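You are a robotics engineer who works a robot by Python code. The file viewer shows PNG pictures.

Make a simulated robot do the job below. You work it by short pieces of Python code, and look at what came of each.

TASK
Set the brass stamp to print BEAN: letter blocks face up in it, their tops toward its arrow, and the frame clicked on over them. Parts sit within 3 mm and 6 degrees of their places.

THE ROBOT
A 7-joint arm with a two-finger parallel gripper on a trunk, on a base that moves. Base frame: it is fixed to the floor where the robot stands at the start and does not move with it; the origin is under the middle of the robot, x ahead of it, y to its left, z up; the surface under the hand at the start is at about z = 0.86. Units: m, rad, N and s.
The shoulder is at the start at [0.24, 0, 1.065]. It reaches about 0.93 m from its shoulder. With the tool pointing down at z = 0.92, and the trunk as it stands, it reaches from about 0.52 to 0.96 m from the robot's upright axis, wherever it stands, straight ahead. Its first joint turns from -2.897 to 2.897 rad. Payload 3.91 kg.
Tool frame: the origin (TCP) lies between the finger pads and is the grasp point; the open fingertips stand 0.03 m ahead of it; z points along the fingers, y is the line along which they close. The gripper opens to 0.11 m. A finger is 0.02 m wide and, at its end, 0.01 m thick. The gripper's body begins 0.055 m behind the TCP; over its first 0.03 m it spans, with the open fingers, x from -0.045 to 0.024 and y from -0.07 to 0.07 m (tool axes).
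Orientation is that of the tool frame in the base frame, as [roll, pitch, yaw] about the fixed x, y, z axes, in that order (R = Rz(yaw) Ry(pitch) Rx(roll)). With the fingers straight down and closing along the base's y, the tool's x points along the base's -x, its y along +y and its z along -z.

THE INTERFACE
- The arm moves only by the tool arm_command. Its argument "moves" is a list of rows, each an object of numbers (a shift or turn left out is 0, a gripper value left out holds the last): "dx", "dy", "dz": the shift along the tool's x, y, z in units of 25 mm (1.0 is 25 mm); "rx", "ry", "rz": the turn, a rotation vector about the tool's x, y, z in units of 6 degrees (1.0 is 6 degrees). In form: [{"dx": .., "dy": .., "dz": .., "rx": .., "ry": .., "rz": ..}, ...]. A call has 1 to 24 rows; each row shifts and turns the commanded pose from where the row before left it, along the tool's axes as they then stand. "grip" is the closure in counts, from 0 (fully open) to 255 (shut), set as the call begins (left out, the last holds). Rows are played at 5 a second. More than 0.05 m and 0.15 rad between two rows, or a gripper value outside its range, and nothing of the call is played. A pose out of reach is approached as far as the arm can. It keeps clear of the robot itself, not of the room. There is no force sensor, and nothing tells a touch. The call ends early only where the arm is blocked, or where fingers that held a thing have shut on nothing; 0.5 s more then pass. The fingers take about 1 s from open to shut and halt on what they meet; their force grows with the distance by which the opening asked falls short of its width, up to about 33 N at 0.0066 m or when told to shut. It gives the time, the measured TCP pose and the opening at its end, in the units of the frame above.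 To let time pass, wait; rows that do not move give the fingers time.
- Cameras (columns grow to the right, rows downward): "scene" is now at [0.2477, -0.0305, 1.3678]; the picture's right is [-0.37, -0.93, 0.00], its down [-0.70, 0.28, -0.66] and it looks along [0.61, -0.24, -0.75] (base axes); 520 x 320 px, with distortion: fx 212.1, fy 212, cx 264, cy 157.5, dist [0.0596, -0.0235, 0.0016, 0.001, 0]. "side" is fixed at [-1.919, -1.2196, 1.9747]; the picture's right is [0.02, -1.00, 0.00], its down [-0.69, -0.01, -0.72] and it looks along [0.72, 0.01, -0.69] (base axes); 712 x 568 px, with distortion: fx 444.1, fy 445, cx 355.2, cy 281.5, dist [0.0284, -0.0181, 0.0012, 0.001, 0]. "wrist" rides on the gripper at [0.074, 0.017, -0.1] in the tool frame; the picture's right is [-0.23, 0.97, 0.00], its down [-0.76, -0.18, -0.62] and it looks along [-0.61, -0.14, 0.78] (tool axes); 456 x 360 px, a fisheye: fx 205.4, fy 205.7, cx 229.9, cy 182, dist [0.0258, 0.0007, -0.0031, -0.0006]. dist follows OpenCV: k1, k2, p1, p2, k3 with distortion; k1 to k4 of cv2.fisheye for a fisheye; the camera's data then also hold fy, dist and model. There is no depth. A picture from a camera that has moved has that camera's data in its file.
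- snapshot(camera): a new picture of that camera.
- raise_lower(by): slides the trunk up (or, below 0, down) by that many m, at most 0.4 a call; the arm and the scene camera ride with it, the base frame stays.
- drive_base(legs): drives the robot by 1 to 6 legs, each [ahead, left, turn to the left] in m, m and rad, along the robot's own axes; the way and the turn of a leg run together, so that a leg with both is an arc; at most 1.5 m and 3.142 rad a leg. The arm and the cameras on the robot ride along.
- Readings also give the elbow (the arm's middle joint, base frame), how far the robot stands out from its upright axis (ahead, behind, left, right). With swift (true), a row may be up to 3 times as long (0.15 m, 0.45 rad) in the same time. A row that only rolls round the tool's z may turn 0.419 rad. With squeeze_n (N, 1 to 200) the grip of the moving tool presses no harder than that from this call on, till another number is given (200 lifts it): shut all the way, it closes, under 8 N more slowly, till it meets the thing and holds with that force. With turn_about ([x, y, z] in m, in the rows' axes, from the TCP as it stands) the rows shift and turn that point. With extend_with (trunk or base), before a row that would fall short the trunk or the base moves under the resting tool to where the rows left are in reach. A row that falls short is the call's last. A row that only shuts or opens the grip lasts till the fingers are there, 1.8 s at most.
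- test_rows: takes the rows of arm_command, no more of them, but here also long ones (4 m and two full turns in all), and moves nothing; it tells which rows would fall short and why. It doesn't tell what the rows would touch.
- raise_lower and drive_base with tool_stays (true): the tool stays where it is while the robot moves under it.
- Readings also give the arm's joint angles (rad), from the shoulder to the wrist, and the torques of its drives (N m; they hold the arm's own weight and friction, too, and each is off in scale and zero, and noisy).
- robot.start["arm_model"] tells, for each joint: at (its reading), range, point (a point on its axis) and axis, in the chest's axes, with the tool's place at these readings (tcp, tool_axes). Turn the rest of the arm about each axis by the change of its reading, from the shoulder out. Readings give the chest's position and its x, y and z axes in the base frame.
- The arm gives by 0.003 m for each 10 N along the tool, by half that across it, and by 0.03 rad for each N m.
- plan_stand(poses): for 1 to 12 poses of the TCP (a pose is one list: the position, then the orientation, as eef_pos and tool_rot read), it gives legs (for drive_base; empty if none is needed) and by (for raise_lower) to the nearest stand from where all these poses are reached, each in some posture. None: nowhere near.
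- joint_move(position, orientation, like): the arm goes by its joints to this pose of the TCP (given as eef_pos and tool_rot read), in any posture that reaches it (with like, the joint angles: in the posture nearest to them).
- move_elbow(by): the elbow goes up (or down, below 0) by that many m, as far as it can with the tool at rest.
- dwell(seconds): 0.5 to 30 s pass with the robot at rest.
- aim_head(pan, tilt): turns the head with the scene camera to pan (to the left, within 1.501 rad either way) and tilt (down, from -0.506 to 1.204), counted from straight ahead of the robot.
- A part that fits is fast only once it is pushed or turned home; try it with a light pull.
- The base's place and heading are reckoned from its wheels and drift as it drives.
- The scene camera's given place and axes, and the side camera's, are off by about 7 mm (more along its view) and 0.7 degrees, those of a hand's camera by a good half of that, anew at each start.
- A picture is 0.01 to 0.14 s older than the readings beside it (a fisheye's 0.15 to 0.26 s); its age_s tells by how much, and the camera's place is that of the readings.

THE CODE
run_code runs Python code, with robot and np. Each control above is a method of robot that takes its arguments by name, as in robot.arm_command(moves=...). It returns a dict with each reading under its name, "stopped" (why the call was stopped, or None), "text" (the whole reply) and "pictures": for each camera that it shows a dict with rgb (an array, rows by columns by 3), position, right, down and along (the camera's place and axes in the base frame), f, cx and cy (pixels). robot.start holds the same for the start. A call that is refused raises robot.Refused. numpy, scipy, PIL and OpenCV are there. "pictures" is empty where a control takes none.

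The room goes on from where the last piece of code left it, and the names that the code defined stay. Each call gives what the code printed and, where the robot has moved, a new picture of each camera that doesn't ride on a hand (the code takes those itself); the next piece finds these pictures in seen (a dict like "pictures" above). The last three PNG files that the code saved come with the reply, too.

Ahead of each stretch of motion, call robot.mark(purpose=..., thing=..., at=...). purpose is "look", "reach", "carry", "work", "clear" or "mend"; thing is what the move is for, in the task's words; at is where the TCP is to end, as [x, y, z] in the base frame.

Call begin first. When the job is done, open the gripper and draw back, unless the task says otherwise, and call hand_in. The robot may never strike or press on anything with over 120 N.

Request:
begin()

```text
The code runs in /workdir/runs/start0.
time_s: 0.0
eef_pos: [0.5555, -0.0222, 1.1093]
tool_rot: [3.141, 0.0, 3.141]
width: 0.11
joint angles: [-1.145, 1.925, 0.988, 2.157, 0.937, 1.812, 1.943]
joint torques: [-0.6, 13.19, -6.08, -3.32, 0.05, -0.09, 0.02]
elbow: [0.4017, 0.2879, 1.2069]
trunk travel left (down, up): [-0.58, 0.102]
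robot x, y, heading: [0.0009, 0.001, -0.004]
stands out: [0.602, 0.34, 0.353, 0.34]
chest position: [0.1407, 0.0001, 1.0654]
chest axes: [[1.0, 0.0, 0.0], [0.0, 1.0, 0.0], [0.0, 0.0, 1.0]]
head pan, tilt: [-0.375, 0.852]
at 0 s; pictures: scene, side
```

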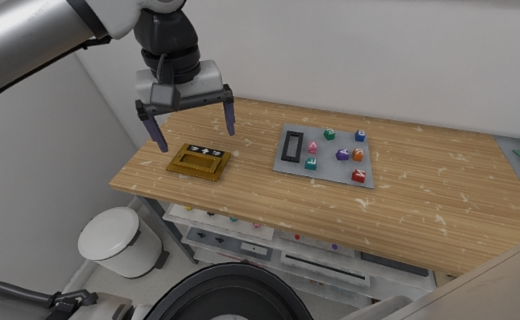

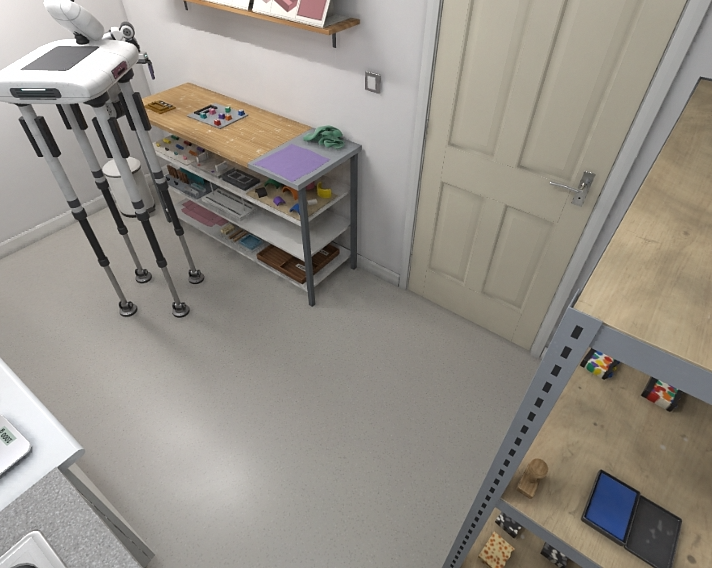

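```python
import numpy as np, cv2
from PIL import Image
print(robot.start.keys())
print(robot.start['text'] if 'text' in robot.start else '')
print(robot.start['arm_model'])
s=robot.snapshot(camera='scene'); w=robot.snapshot(camera='wrist')
print(s['text']); print(w['text'])
ps=s['pictures']['scene']; pw=w['pictures']['wrist']
print({k:v for k,v in ps.items() if k!='rgb'})
print({k:v for k,v in pw.items() if k!='rgb'})
def crop(p,x0,y0,x1,y1,k,name):
    im=Image.fromarray(p['rgb'][y0:y1,x0:x1]).resize(((x1-x0)*k,(y1-y0)*k),Image.BICUBIC); im.save(name)
crop(ps,150,110,390,200,6,'a.png')
crop(pw,0,0,456,360,3,'b.png')
```

```text
dict_keys(['stopped', 'text', 'time_s', 'eef_pos', 'tool_rot', 'width', 'joint angles', 'joint torques', 'elbow', 'trunk travel left (down, up)', 'robot x, y, heading', 'stands out', 'chest position', 'chest axes', 'head pan, tilt', 'pictures', 'arm_model'])
time_s: 0.0
eef_pos: [0.5555, -0.0222, 1.1093]
tool_rot: [3.141, 0.0, 3.141]
width: 0.11
joint angles: [-1.145, 1.925, 0.988, 2.157, 0.937, 1.812, 1.943]
joint torques: [-0.6, 13.19, -6.08, -3.32, 0.05, -0.09, 0.02]
elbow: [0.4017, 0.2879, 1.2069]
trunk travel left (down, up): [-0.58, 0.102]
robot x, y, heading: [0.0009, 0.001, -0.004]
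stands out: [0.602, 0.34, 0.353, 0.34]
chest position: [0.1407, 0.0001, 1.0654]
chest axes: [[1.0, 0.0, 0.0], [0.0, 1.0, 0.0], [0.0, 0.0, 1.0]]
head pan, tilt: [-0.375, 0.852]
{'at': [-1.14529, 1.92545, 0.98698, 2.1581, 0.93672, 1.81113, 1.9422], 'range': [[-2.86234, 2.86234], [-1.15192, 2.16421], [-2.56563, 2.56563], [0.03491, 2.56563], [-2.86234, 2.86234], [-2.00713, 2.00713], [-3.00197, 3.00197]], 'point': [[0.1, 0.0, 0.1], [0.1, 0.0, 0.0], [0.1418, 0.0922, 0.0375], [0.2634, 0.2892, 0.1433], [0.3287, 0.1999, 0.191], [0.4149, -0.0217, 0.2492], [0.4149, -0.0217, 0.1792]], 'axis': [[0.0, 0.0, -1.0], [0.9108, -0.4128, 0.0], [0.3871, 0.8541, 0.3473], [0.6216, 0.0364, -0.7825], [0.3524, -0.9051, 0.2378], [0.9319, 0.3628, 0.0001], [0.0, 0.0002, -1.0]], 'slides': [False, False, False, False, False, False, False], 'tcp': [0.4149, -0.0217, 0.0442], 'tool_axes': [[-1.0, 0.0001, 0.0], [0.0001, 1.0, 0.0002], [0.0, 0.0002, -1.0]]}
taken
taken
{'position': array([ 0.2477, -0.0305,  1.3678]), 'right': array([-0.3662, -0.9305,  0.    ]), 'down': array([-0.6997,  0.2754, -0.6593]), 'along': array([ 0.6135, -0.2414, -0.7519]), 'f': 212.1, 'cx': 264.0, 'cy': 157.5, 'fy': 212.0, 'dist': array([ 0.0596, -0.0235,  0.0016,  0.001 ,  0.    ]), 'model': 'radial', 'age_s': 0.096}
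{'position': array([ 0.4811, -0.0049,  1.209 ]), 'right': array([ 2.275e-01,  9.737e-01, -9.000e-04]), 'down': array([ 0.7616, -0.1774,  0.6234]), 'along': array([ 0.6069, -0.1425, -0.7819]), 'f': 205.4, 'cx': 229.9, 'cy': 182.0, 'fy': 205.7, 'dist': array([ 0.0258,  0.0007, -0.0031, -0.0006]), 'model': 'fisheye', 'age_s': 0.195}
at 0 s; pictures: a.png, b.png
```

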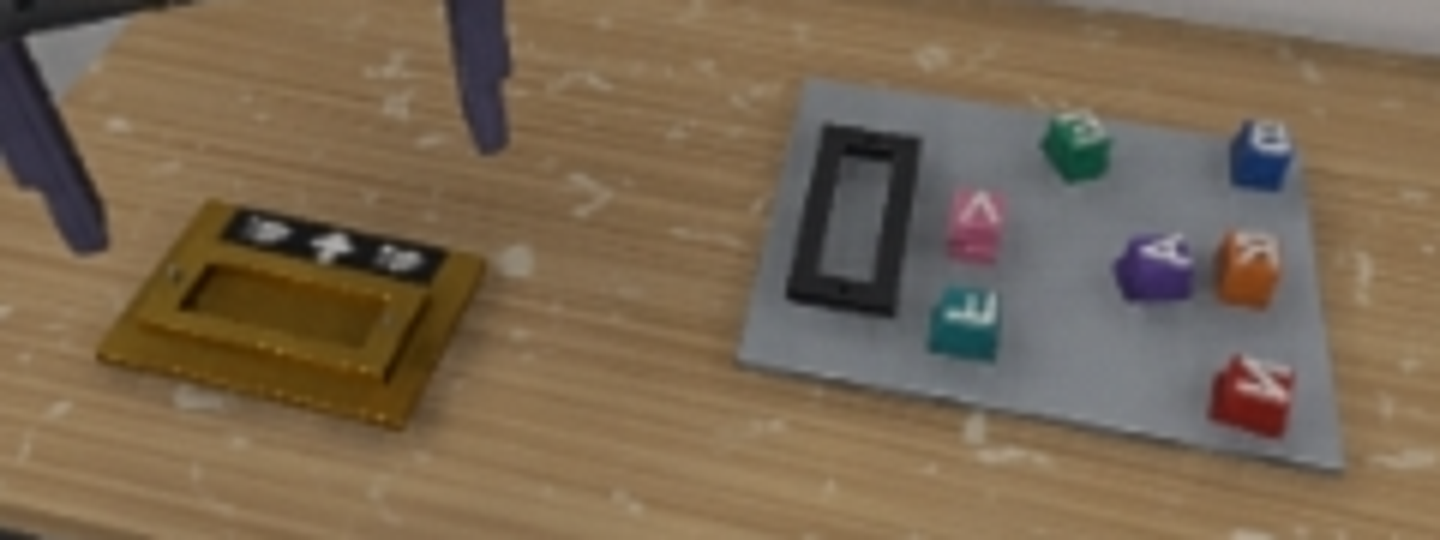

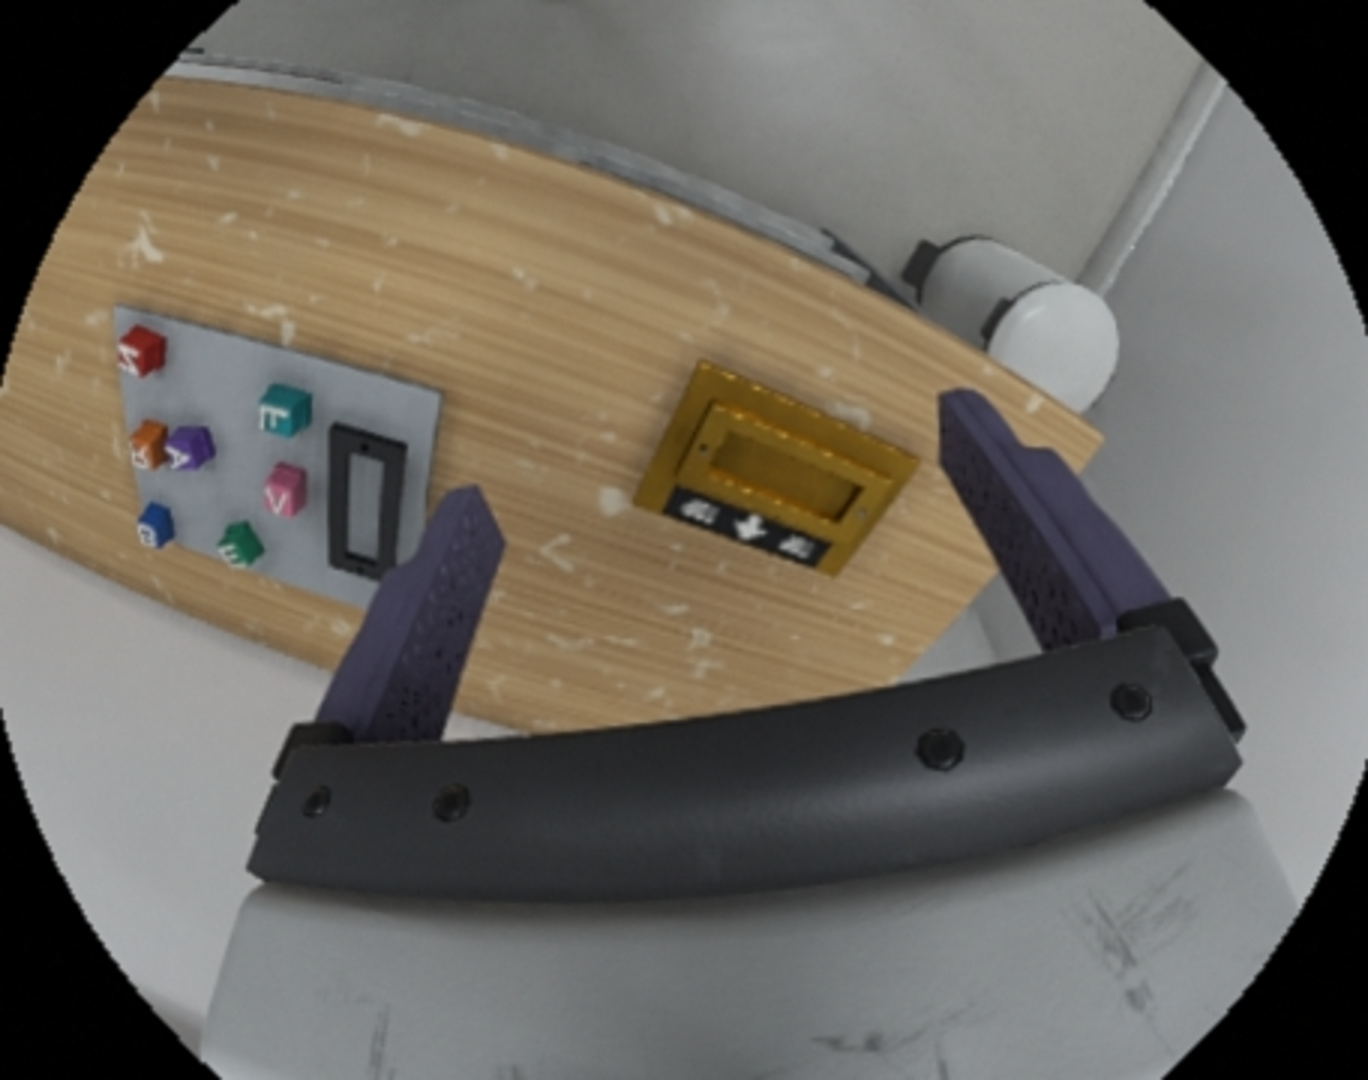

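```python
from scipy.spatial.transform import Rotation as Rot
from PIL import ImageDraw
def camR(p): return np.array([p['right'],p['down'],p['along']])
def proj(p,P):
    P=np.atleast_2d(np.asarray(P,float)); c=(P-p['position'])@camR(p).T
    d=p['dist']
    if p['model']=='fisheye':
        r=np.hypot(c[:,0],c[:,1]); th=np.arctan2(r,c[:,2])
        td=th*(1+d[0]*th**2+d[1]*th**4+d[2]*th**6+d[3]*th**8)
        x=c[:,0]/np.maximum(r,1e-12)*td; y=c[:,1]/np.maximum(r,1e-12)*td
    else:
        a=c[:,0]/c[:,2]; b=c[:,1]/c[:,2]; r2=a*a+b*b
        k=1+d[0]*r2+d[1]*r2**2+d[4]*r2**3
        x=a*k+2*d[2]*a*b+d[3]*(r2+2*a*a); y=b*k+d[2]*(r2+2*b*b)+2*d[3]*a*b
    return np.stack([p['f']*x+p['cx'],p['fy']*y+p['cy']],1)
def ray(p,uv):
    uv=np.atleast_2d(np.asarray(uv,float))
    K=np.array([[p['f'],0,p['cx']],[0,p['fy'],p['cy']],[0,0,1]])
    if p['model']=='fisheye':
        x=(uv[:,0]-p['cx'])/p['f']; y=(uv[:,1]-p['cy'])/p['fy']; td=np.hypot(x,y); th=td.copy(); d=p['dist']
        for _ in range(20): th=td/(1+d[0]*th**2+d[1]*th**4+d[2]*th**6+d[3]*th**8)
        c=np.stack([x/td*np.sin(th),y/td*np.sin(th),np.cos(th)],1)
    else:
        n=cv2.undistortPoints(uv.reshape(-1,1,2),K,np.array(p['dist'])).reshape(-1,2)
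        c=np.c_[n,np.ones(len(n))]; c/=np.linalg.norm(c,axis=1)[:,None]
    return c@camR(p)
def onz(p,uv,z):
    d=ray(p,uv); t=(z-p['position'][2])/d[:,2]
    return p['position']+d*t[:,None]
def tri(obs):
    A=np.zeros((3,3)); b=np.zeros(3)
    for p,uv in obs:
        d=ray(p,uv)[0]; d/=np.linalg.norm(d); M=np.eye(3)-np.outer(d,d); A+=M; b+=M@p['position']
    X=np.linalg.solve(A,b)
    return X,[np.round(proj(p,X)[0]-uv,2) for p,uv in obs]
def ortho(p,cx,cy,hx,hy,z,res,name=None,grid=0.02):
    # up = +x, left = +y
    xs=np.arange(cx+hx,cx-hx,-res); ys=np.arange(cy+hy,cy-hy,-res)
    X,Y=np.meshgrid(xs,ys,indexing='ij')
    uv=proj(p,np.c_[X.ravel(),Y.ravel(),np.full(X.size,z)]).astype(np.float32)
    im=cv2.remap(p['rgb'],uv[:,0].reshape(X.shape),uv[:,1].reshape(X.shape),cv2.INTER_CUBIC)
    I=Image.fromarray(im)
    if grid:
        D=ImageDraw.Draw(I)
        for x in np.arange(np.ceil((cx-hx)/grid)*grid,cx+hx,grid):
            r=(cx+hx-x)/res; D.text((0,r-5),'%.3f'%x,fill=(255,255,0))
            for y in np.arange(np.ceil((cy-hy)/grid)*grid,cy+hy,grid):
                c=(cy+hy-y)/res; D.line([c-2,r,c+2,r],fill=(0,255,255)); D.line([c,r-2,c,r+2],fill=(0,255,255))
        for y in np.arange(np.ceil((cy-hy)/grid)*grid,cy+hy,grid):
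            D.text(((cy+hy-y)/res-15,0),'%.3f'%y,fill=(255,255,0))
    if name: I.save(name)
    return I
def S(u,v): return (150+(u+.5)/6-.5,110+(v+.5)/6-.5)
def W(u,v): return ((u+.5)/3-.5,(v+.5)/3-.5)
for n,a,b in [('stamp nl',(98,355),(920,459)),('stamp nr',(403,425),(701,361)),('stamp fr',(486,260),(634,503)),('stamp fl',(210,199),(835,577)),('tray nl',(738,361),(442,391)),('tray nr',(1343,468),(114,305)),('arrow',(333,246),(750,527)),('V',(980,208),(279,502)),('F',(972,306),(272,417)),('B',(1270,137),(148,534))]:
    print(n,tri([(ps,S(*a)),(pw,W(*b))]))
ortho(ps,0.66,-0.15,0.18,0.32,0.88,0.0005,'a.png',0.04)
ortho(pw,0.66,-0.15,0.18,0.32,0.88,0.0005,'b.png',0.04)
```

```text
stamp nl (array([0.67600881, 0.08391819, 0.91554104]), [array([-0.02, -0.  ]), array([-0.03, -0.  ])])
stamp nr (array([ 0.60194055, -0.03052634,  0.89617853]), [array([-1.01,  0.57]), array([-1.68,  0.76])])
stamp fr (array([ 0.68664268, -0.09229771,  0.89297203]), [array([-0.77,  0.92]), array([-1.35,  1.36])])
stamp fl (array([0.73205546, 0.02278512, 0.93925022]), [array([-0.49,  0.12]), array([-0.74,  0.16])])
tray nl (array([ 0.5874861 , -0.18793198,  0.88162997]), [array([-0.93,  1.42]), array([-1.71,  2.06])])
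tray nr (array([ 0.43548732, -0.41610558,  0.87960754]), [array([-0.72,  1.56]), array([-1.1 ,  1.83])])
arrow (array([ 0.70350506, -0.02332259,  0.91518775]), [array([-0.86,  0.56]), array([-1.41,  0.8 ])])
V (array([ 0.6189303 , -0.33631222,  0.90172517]), [array([-0.39,  1.3 ]), array([-0.75,  1.81])])
F (array([ 0.55865388, -0.29526007,  0.90753725]), [array([-0.64,  1.52]), array([-1.2 ,  2.15])])
B (array([ 0.60742382, -0.50399626,  0.90263236]), [array([-0.36,  1.52]), array([-0.57,  1.85])])
at 0 s; pictures: a.png, b.png
```

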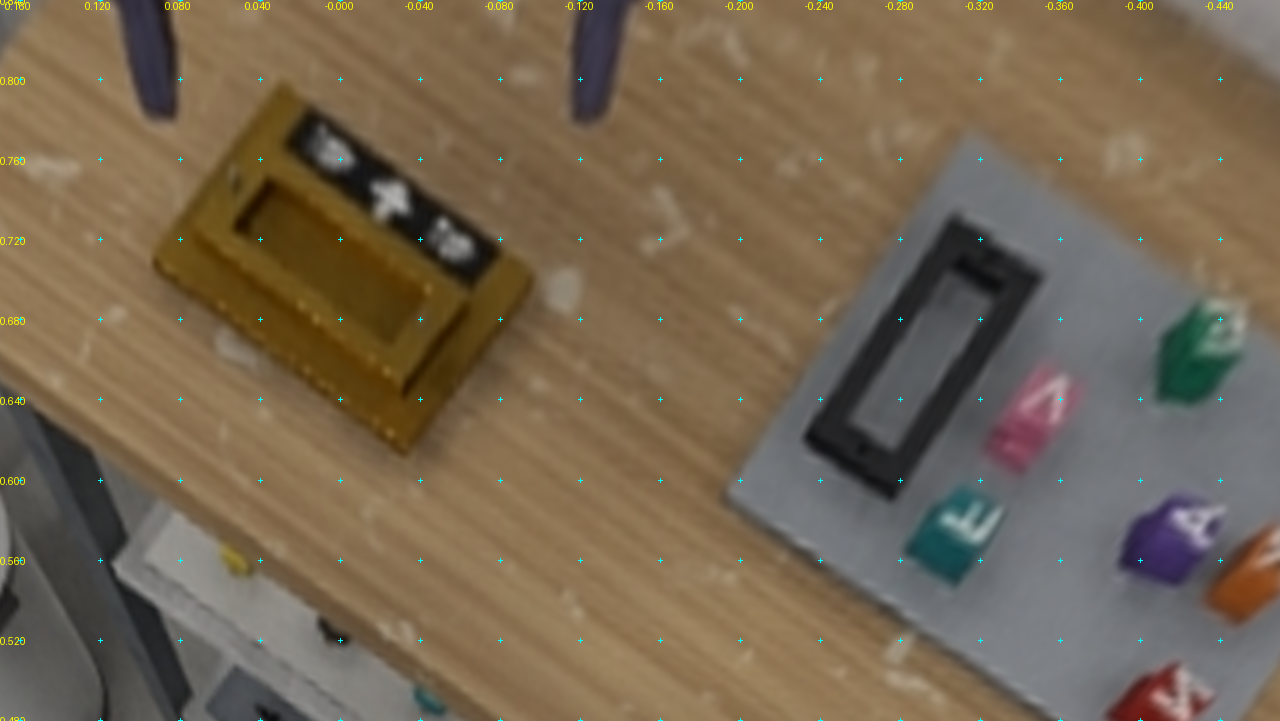

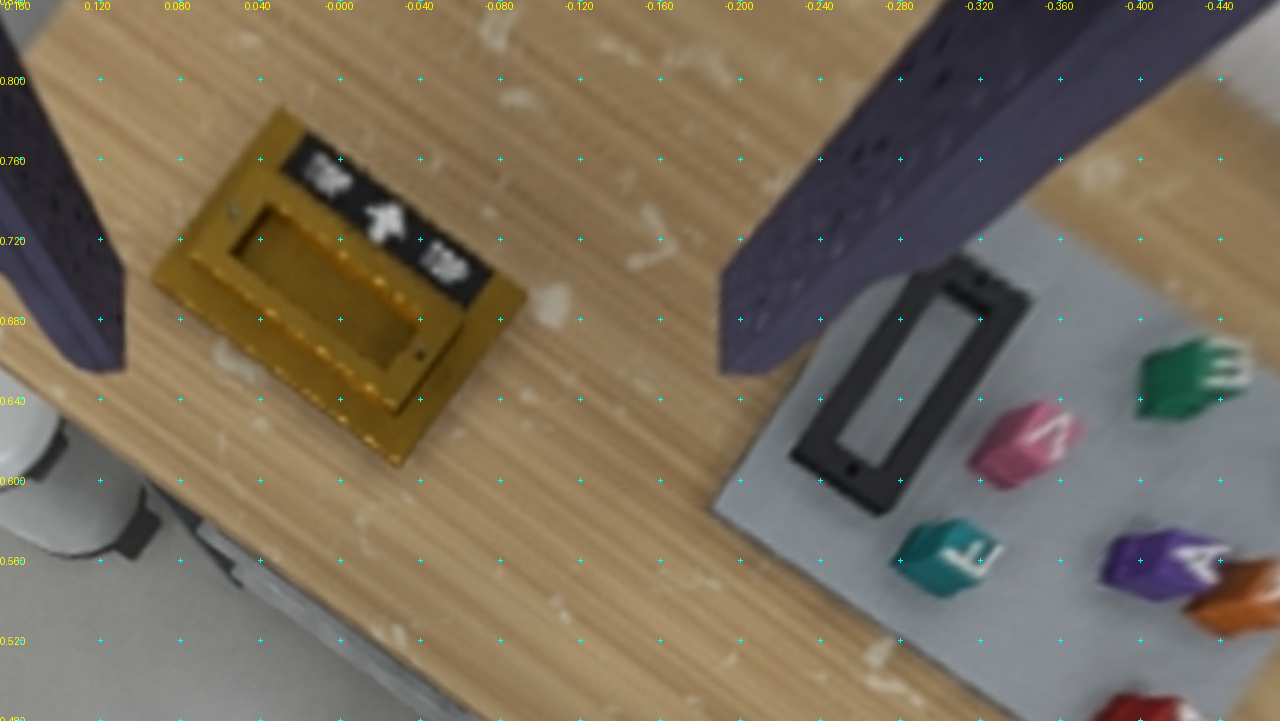

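```python
def snap(cam,n=4):
    L=[robot.snapshot(camera=cam)['pictures'][cam] for _ in range(n)]
    p=dict(L[-1]); p['rgb']=np.mean([l['rgb'].astype(float) for l in L],0).round().astype(np.uint8); return p
ps=snap('scene',8); pw=snap('wrist',8)
ortho(ps,0.57,-0.37,0.17,0.19,0.89,0.0003,'a.png',0.04)
ortho(pw,0.57,-0.37,0.17,0.19,0.89,0.0003,'b.png',0.04)
crop(ps,270,118,380,194,12,'c.png')
```

```text
at 0 s; pictures: a.png, b.png, c.png
```

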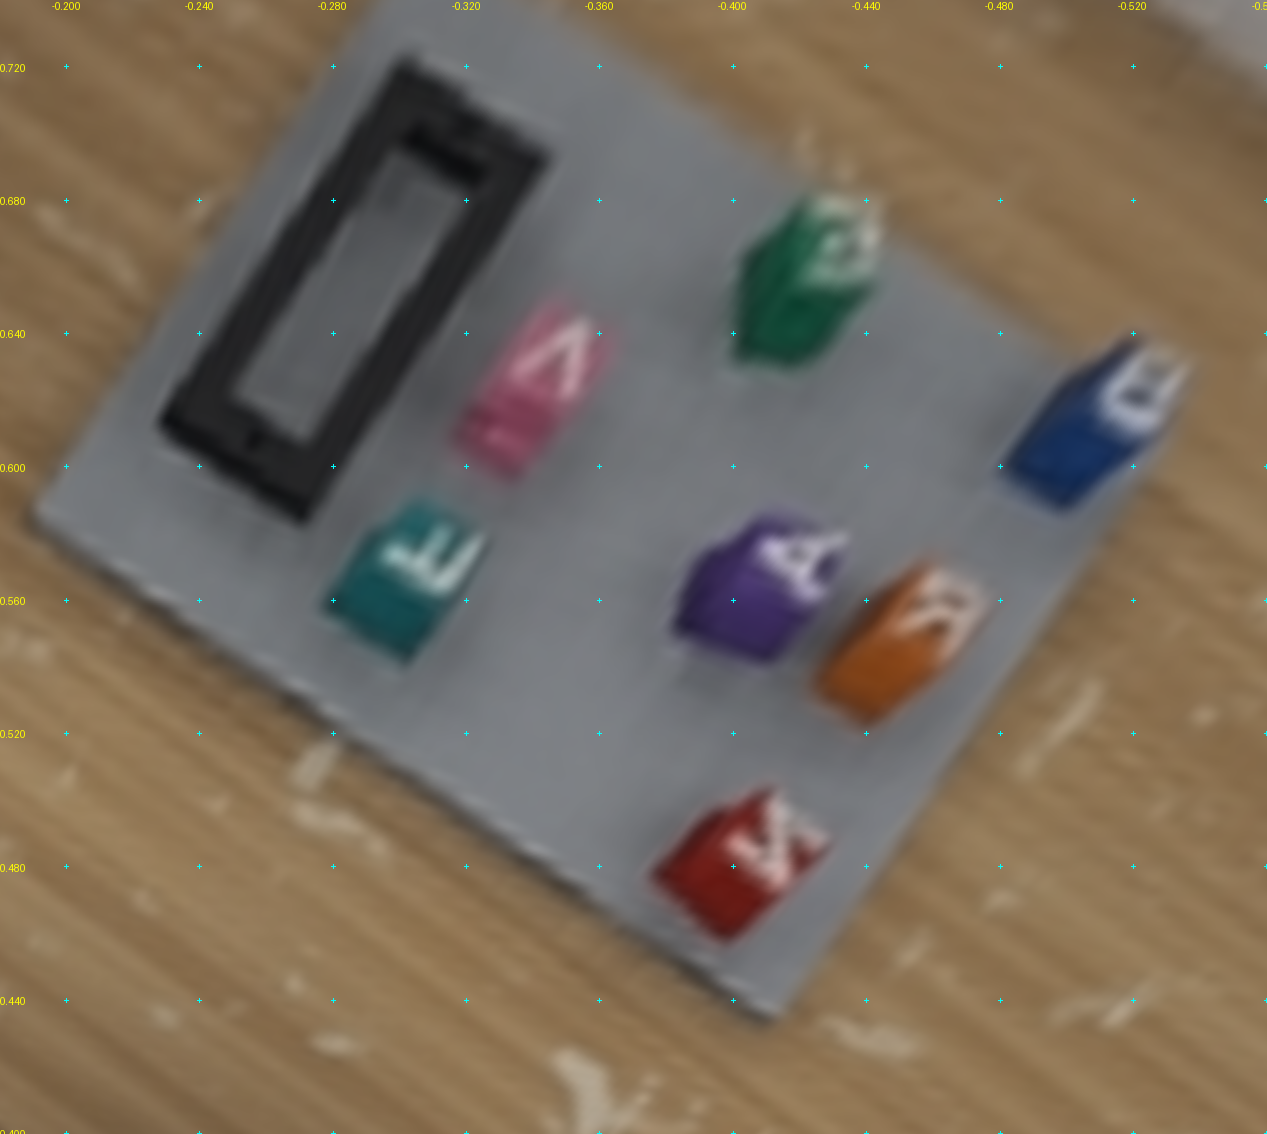

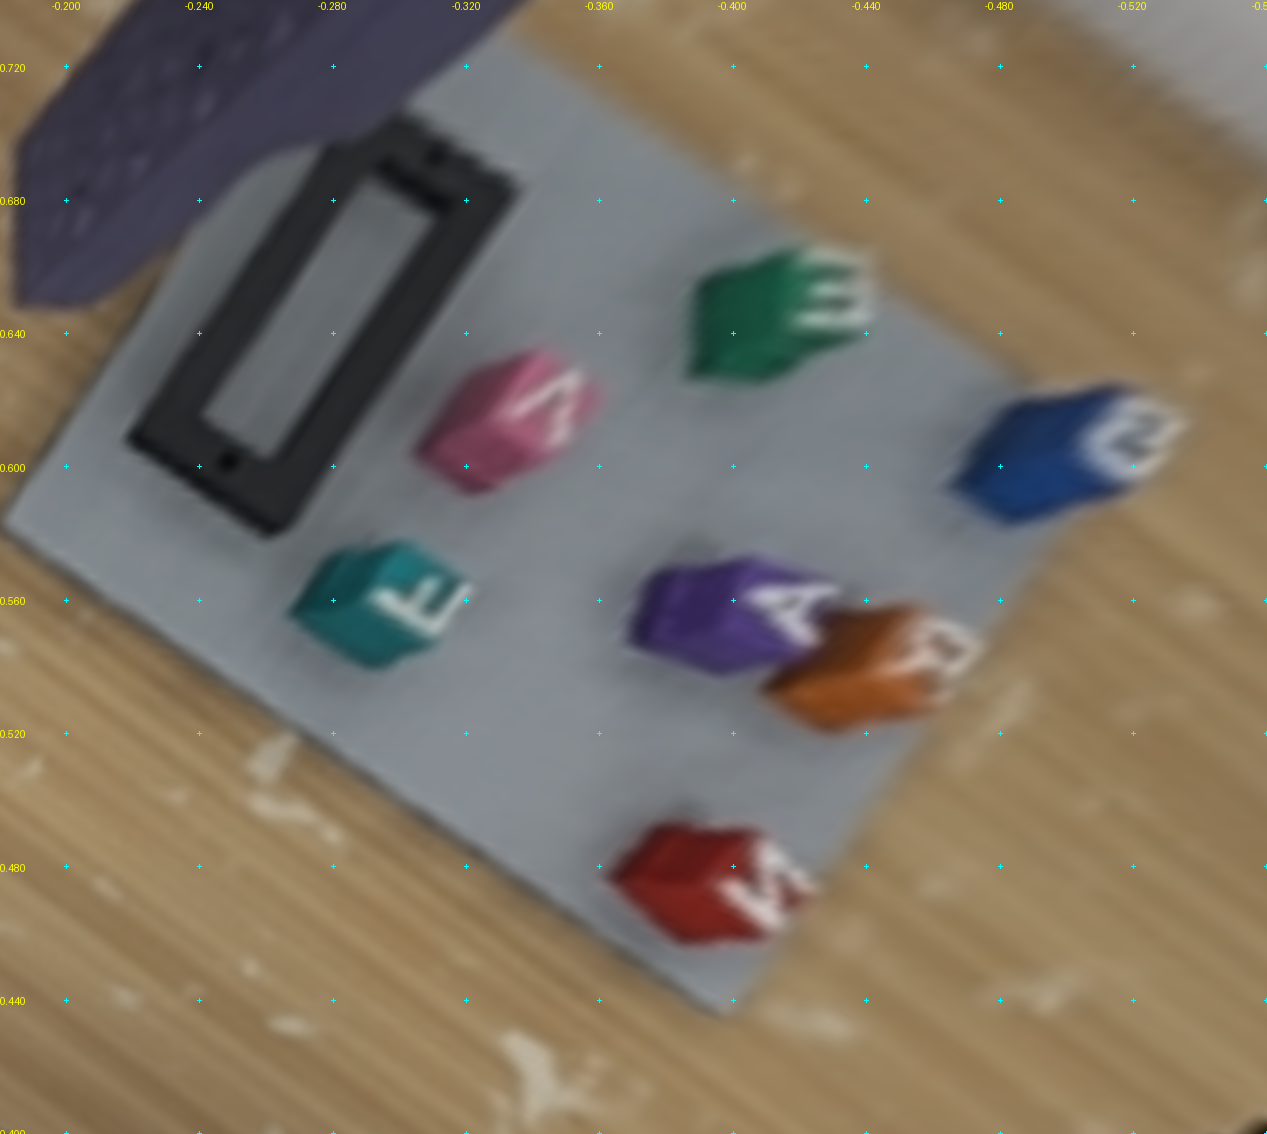

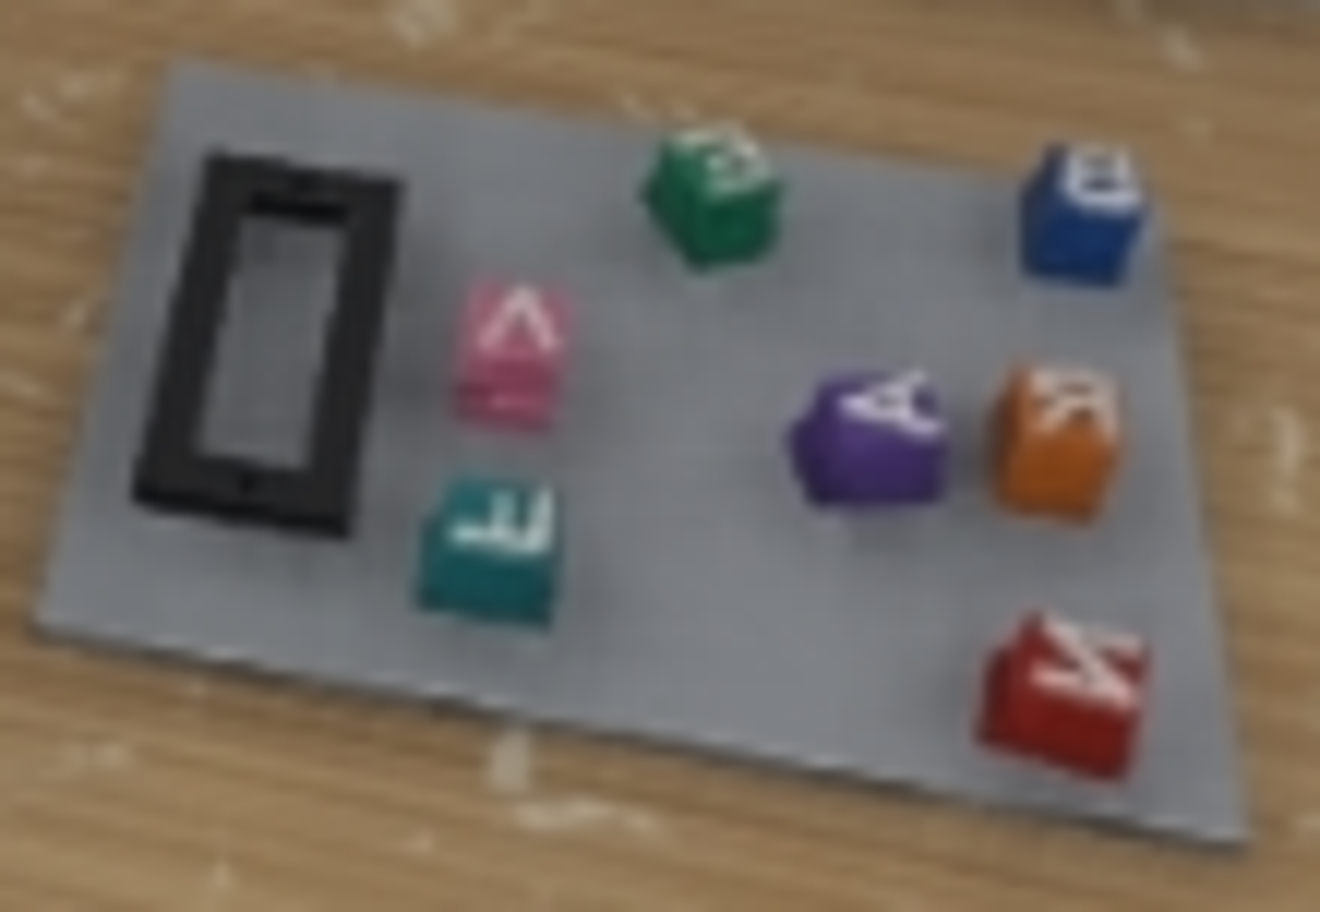

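```python
def Rh(h):
    h=np.radians(h); y=np.array([np.cos(h),np.sin(h),0]); z=np.array([0,0,-1.]); return np.c_[np.cross(y,z),y,z]
def pose(r): return np.array(r['eef_pos'],float),Rot.from_euler('xyz',r['tool_rot']).as_matrix()
def head(R): return np.degrees(np.arctan2(R[1,1],R[0,1]))%360
last=robot.start
cmd=[np.array(last['eef_pos'],float),pose(last)[1]]
def mkrows(P,Rs,p0,R0):
    rows=[]
    for p,R in zip(P,Rs):
        d=R0.T@(p-p0)/0.025; rv=Rot.from_matrix(R0.T@R).as_rotvec()/np.radians(6)
        rows.append(dict(dx=float(d[0]),dy=float(d[1]),dz=float(d[2]),rx=float(rv[0]),ry=float(rv[1]),rz=float(rv[2]))); p0,R0=p,R
    return rows
def plan(pts,R1,v=0.04,wv=0.13,rnd=0.04,turn=(0,1),start=None,nmin=2):
    p0,R0=start or cmd
    pts=[np.array(p0)]+[np.array(p,float) for p in pts]
    Q=[pts[0]]
    for i in range(1,len(pts)-1):
        a,b,c=pts[i-1:i+2]; la=np.linalg.norm(b-a); lc=np.linalg.norm(c-b)
        A=b+(a-b)/la*min(rnd,la*.5); C=b+(c-b)/lc*min(rnd,lc*.5)
        Q+=[(1-t)**2*A+2*t*(1-t)*b+t*t*C for t in np.linspace(0,1,12)]
    Q.append(pts[-1]); Q=np.array(Q); s=np.r_[0,np.cumsum(np.linalg.norm(np.diff(Q,axis=0),axis=1)+1e-9)]
    rv=Rot.from_matrix(R0.T@R1).as_rotvec()
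    for n in range(nmin,60):
        k=np.arange(n)+.5; ramp=min(3.5,n/2); sp=np.minimum(1,np.minimum(k,n-k)/ramp); u=np.cumsum(sp)/sp.sum()
        P=np.stack([np.interp(u*s[-1],s,Q[:,j]) for j in range(3)],1)
        ur=np.clip((u-turn[0])/(turn[1]-turn[0]),0,1)
        if np.diff(np.r_[0,u]).max()*s[-1]<=v and np.diff(np.r_[0,ur]).max()*np.linalg.norm(rv)<=wv: break
    Rs=[R0@Rot.from_rotvec(rv*t).as_matrix() for t in ur]
    return mkrows(P,Rs,p0,R0),P[-1],Rs[-1]
def report(r):
    p,R=pose(r)
    print('t',r['time_s'],'pos',p,'head %.2f'%head(R),'zaxis',np.round(R[:,2],4),'w',r['width'],'stopped',r['stopped'])
    print(' err mm',np.round((p-cmd[0])*1000,2),'rot err deg',np.round(np.degrees(Rot.from_matrix(R@cmd[1].T).as_rotvec()),2))
    print(' q',r['joint angles'],'tau',r['joint torques'],'elbow',r['elbow'],'chest',r['chest position'],'base',r['robot x, y, heading'])
log=[]
def go(pts,h,grip=None,sq=None,**kw):
    global last
    R1=Rh(h) if np.isscalar(h) else h
    rows,p,R=plan(pts,R1,**kw); assert len(rows)<=24,len(rows)
    a=dict(moves=rows)
    if grip is not None: a['grip']=grip
    if sq is not None: a['squeeze_n']=sq
    r=robot.arm_command(**a); cmd[0],cmd[1]=p,R; last=r; log.append((p.copy(),R.copy(),{k:v for k,v in r.items() if k!='pictures'})); print(len(rows),'rows'); report(r); return r
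def G(w): return int(round(255*(1-w/0.11)))
views=[]
def view(name,n=6):
    p=snap('wrist',n); p['tp'],p['tR']=pose(last); p['name']=name; p['width']=last['width']; p['cmd']=(cmd[0].copy(),cmd[1].copy()); p['q']=last['joint angles']; views.append(p); return p
v0=view('start'); ps0=ps
print(s.keys())
print(v0['tR'].T@(v0['position']-v0['tp']), camR(v0)@v0['tR'])
rows,_,_=plan([[0.612,-0.515,0.985]],Rh(138))
print(len(rows)); print(robot.test_rows(moves=rows)['text'])
```

```text
dict_keys(['stopped', 'text', 'taken', 'pictures'])
[ 0.07441024  0.01731499 -0.09968976] [[-0.22692289  0.97383395  0.00147715]
 [-0.761705   -0.17657911 -0.62350476]
 [-0.60698435 -0.14260366  0.78181562]]
17
every row is in reach
at 0 s; pictures: scene, side
```

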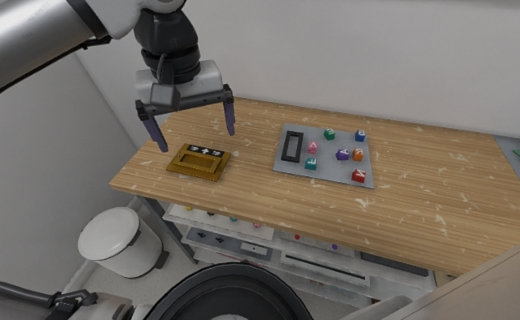

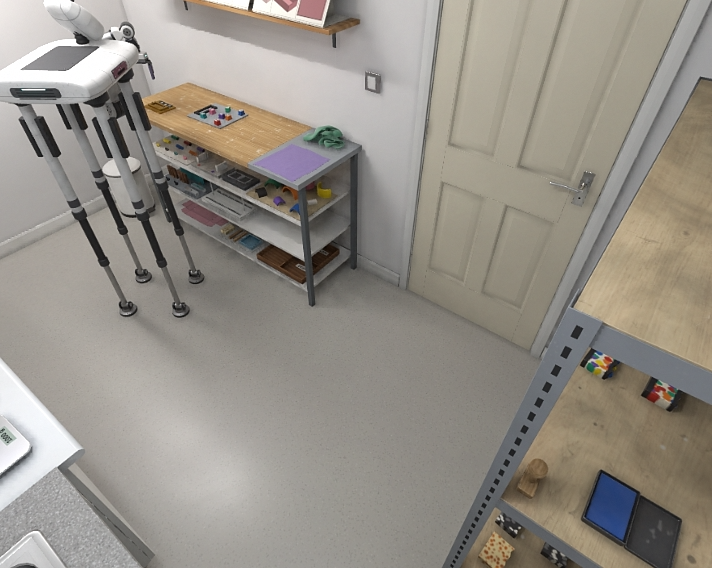

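```python
robot.mark(purpose='reach',thing='letter block B',at=[0.612,-0.512,0.912])
r=go([[0.612,-0.512,0.985]],138,grip=G(0.05))
v1=view('hoverB')
crop(v1,0,0,456,360,3,'a.png')
ortho(v1,0.58,-0.43,0.14,0.14,0.895,0.00025,'b.png',0.02)
```

```text
17 rows
t 3.9 pos [ 0.6129 -0.5111  0.9842] head 138.05 zaxis [ 8.0e-04  3.3e-03 -1.0e+00] w 0.0505 stopped None
 err mm [ 0.9  0.9 -0.8] rot err deg [ 0.19 -0.05  0.05]
 q [0.367, 1.859, 1.66, 1.133, 1.274, 1.618, 0.81] tau [-1.53, 24.77, -7.31, -1.82, 0.14, -0.27, -0.07] elbow [0.549, -0.1547, 1.1627] chest [0.1387, 0.0004, 1.0643] base [0.0009, 0.001, -0.004]
at 4 s; pictures: scene, side, a.png, b.png
```

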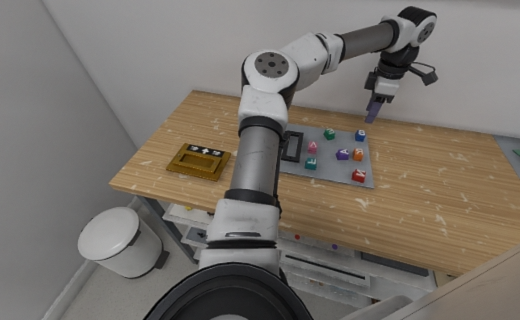

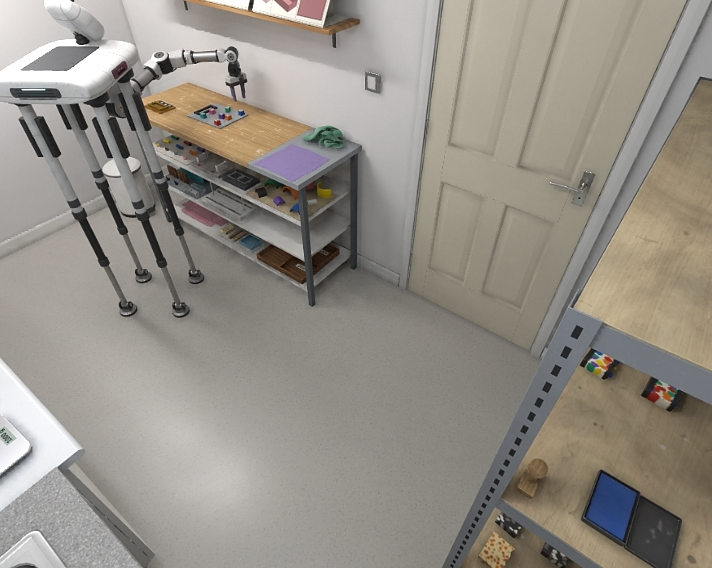

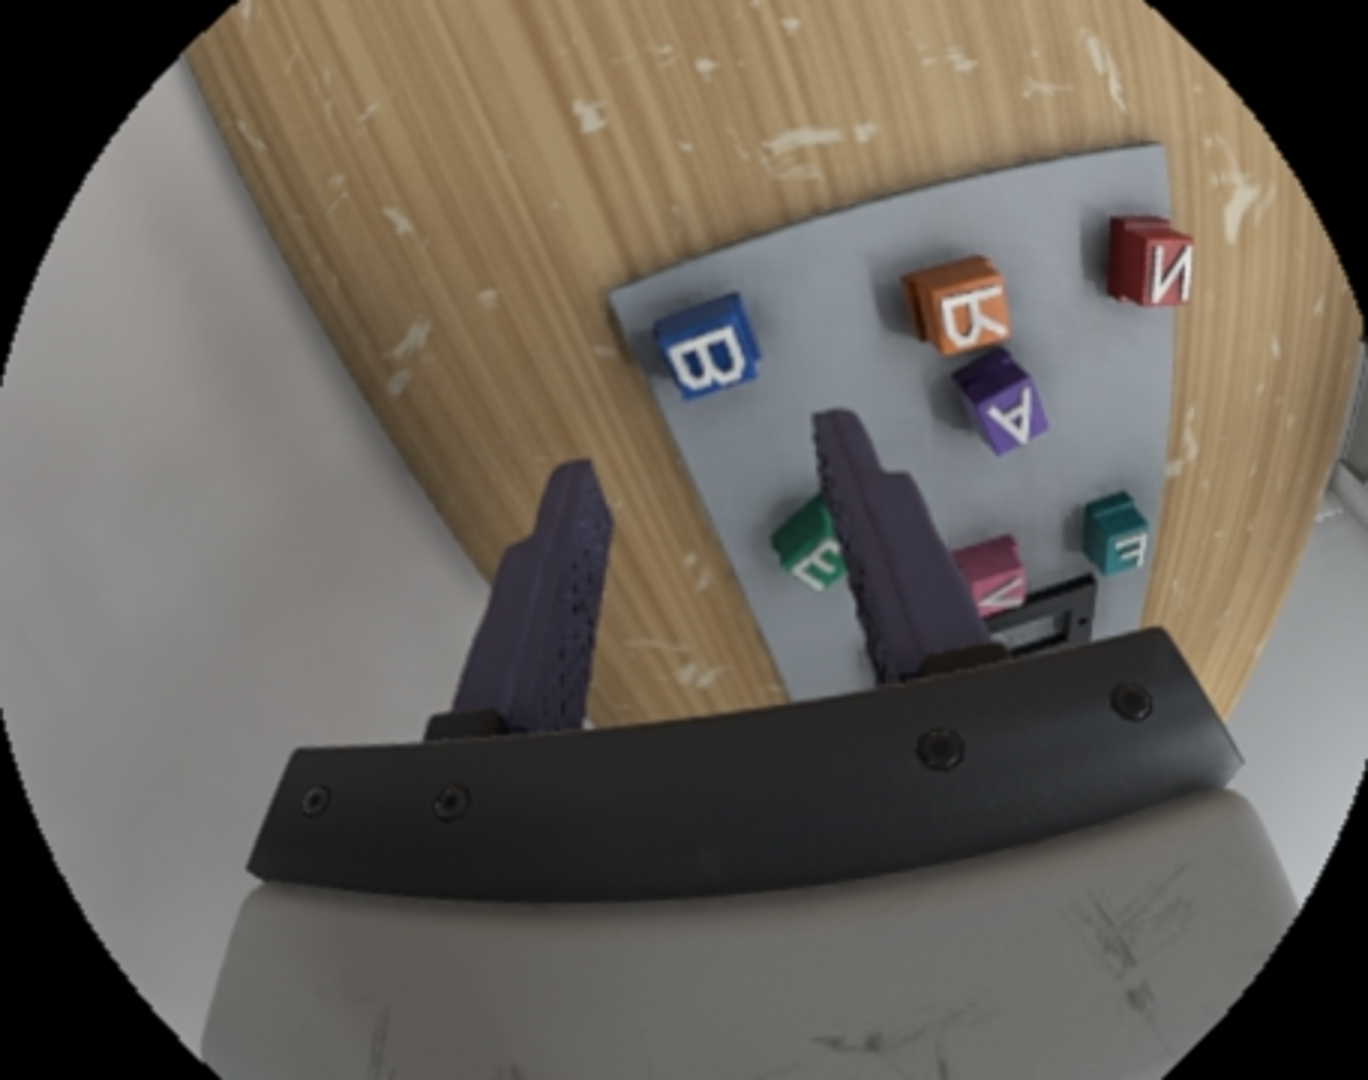

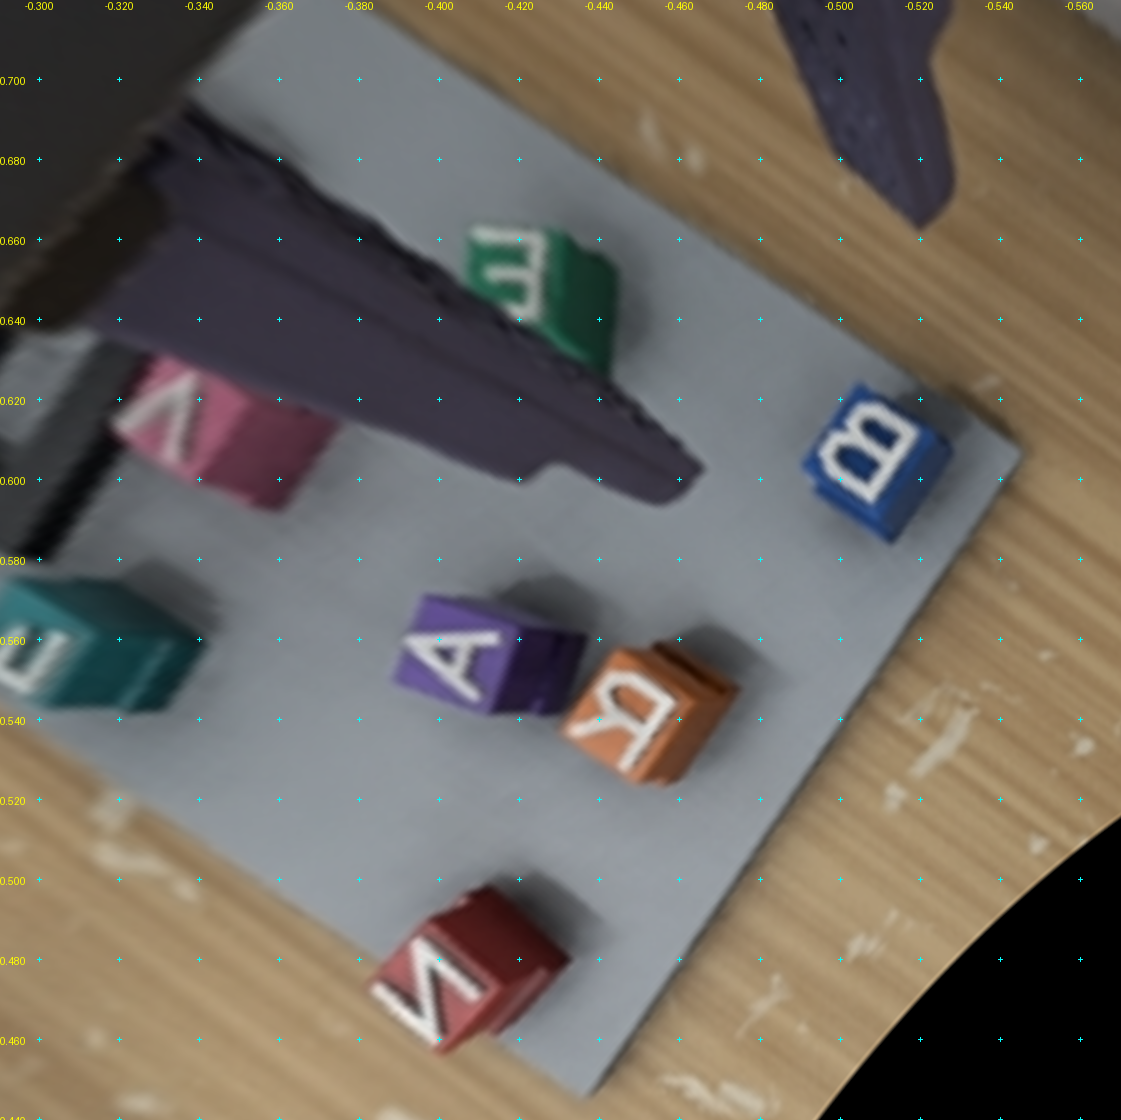

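```python
def zoom(p,x0,y0,x1,y1,k,name,lines=[],pts=[],gam=1.0):
    a=p['rgb'][y0:y1,x0:x1]; a=(255*(a/255.)**gam).astype(np.uint8)
    im=Image.fromarray(a).resize(((x1-x0)*k,(y1-y0)*k),Image.BICUBIC); D=ImageDraw.Draw(im)
    f=lambda uv:((uv[0]-x0+.5)*k-.5,(uv[1]-y0+.5)*k-.5)
    for x in range((x0+9)//10*10,x1,10): D.text((f((x,0))[0]-8,0),str(x),fill=(255,255,0)); D.line([f((x,y0+1.2)),f((x,y0+2))],fill=(255,255,0))
    for y in range((y0+9)//10*10,y1,10): D.text((0,f((0,y))[1]-5),str(y),fill=(255,255,0)); D.line([f((x0+2,y)),f((x0+3,y))],fill=(255,255,0))
    for L in lines:
        L=np.array(L); Q=np.concatenate([np.linspace(L[i],L[i+1],8) for i in range(len(L)-1)])
        D.line([f(u) for u in proj(p,Q)],fill=(0,255,0))
    for P in pts:
        u=f(proj(p,P)[0]); D.ellipse([u[0]-2,u[1]-2,u[0]+2,u[1]+2],fill=(255,0,0))
    if name: im.save(name)
    return im
def T2W(v,P): return np.asarray(P)@v['tR'].T+v['tp']
def fl(v):
    L=[]
    for s in(-1,1):
        y=s*v['width']/2
        L.append(T2W(v,[[.01,y,-.03],[.01,y,.03],[-.01,y,.03],[-.01,y,-.03]])); L.append(T2W(v,[[.01,y,.03],[.01,y+s*.01,.03],[.01,y+s*.01,0]]))
    return L
zoom(v1,205,85,270,145,16,'a.png',gam=0.7)
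zoom(v1,290,60,410,160,10,'b.png',gam=0.7)
zoom(v1,135,120,345,255,6,'c.png',lines=fl(v1),gam=0.6)
```

```text
at 4 s; pictures: a.png, b.png, c.png
```

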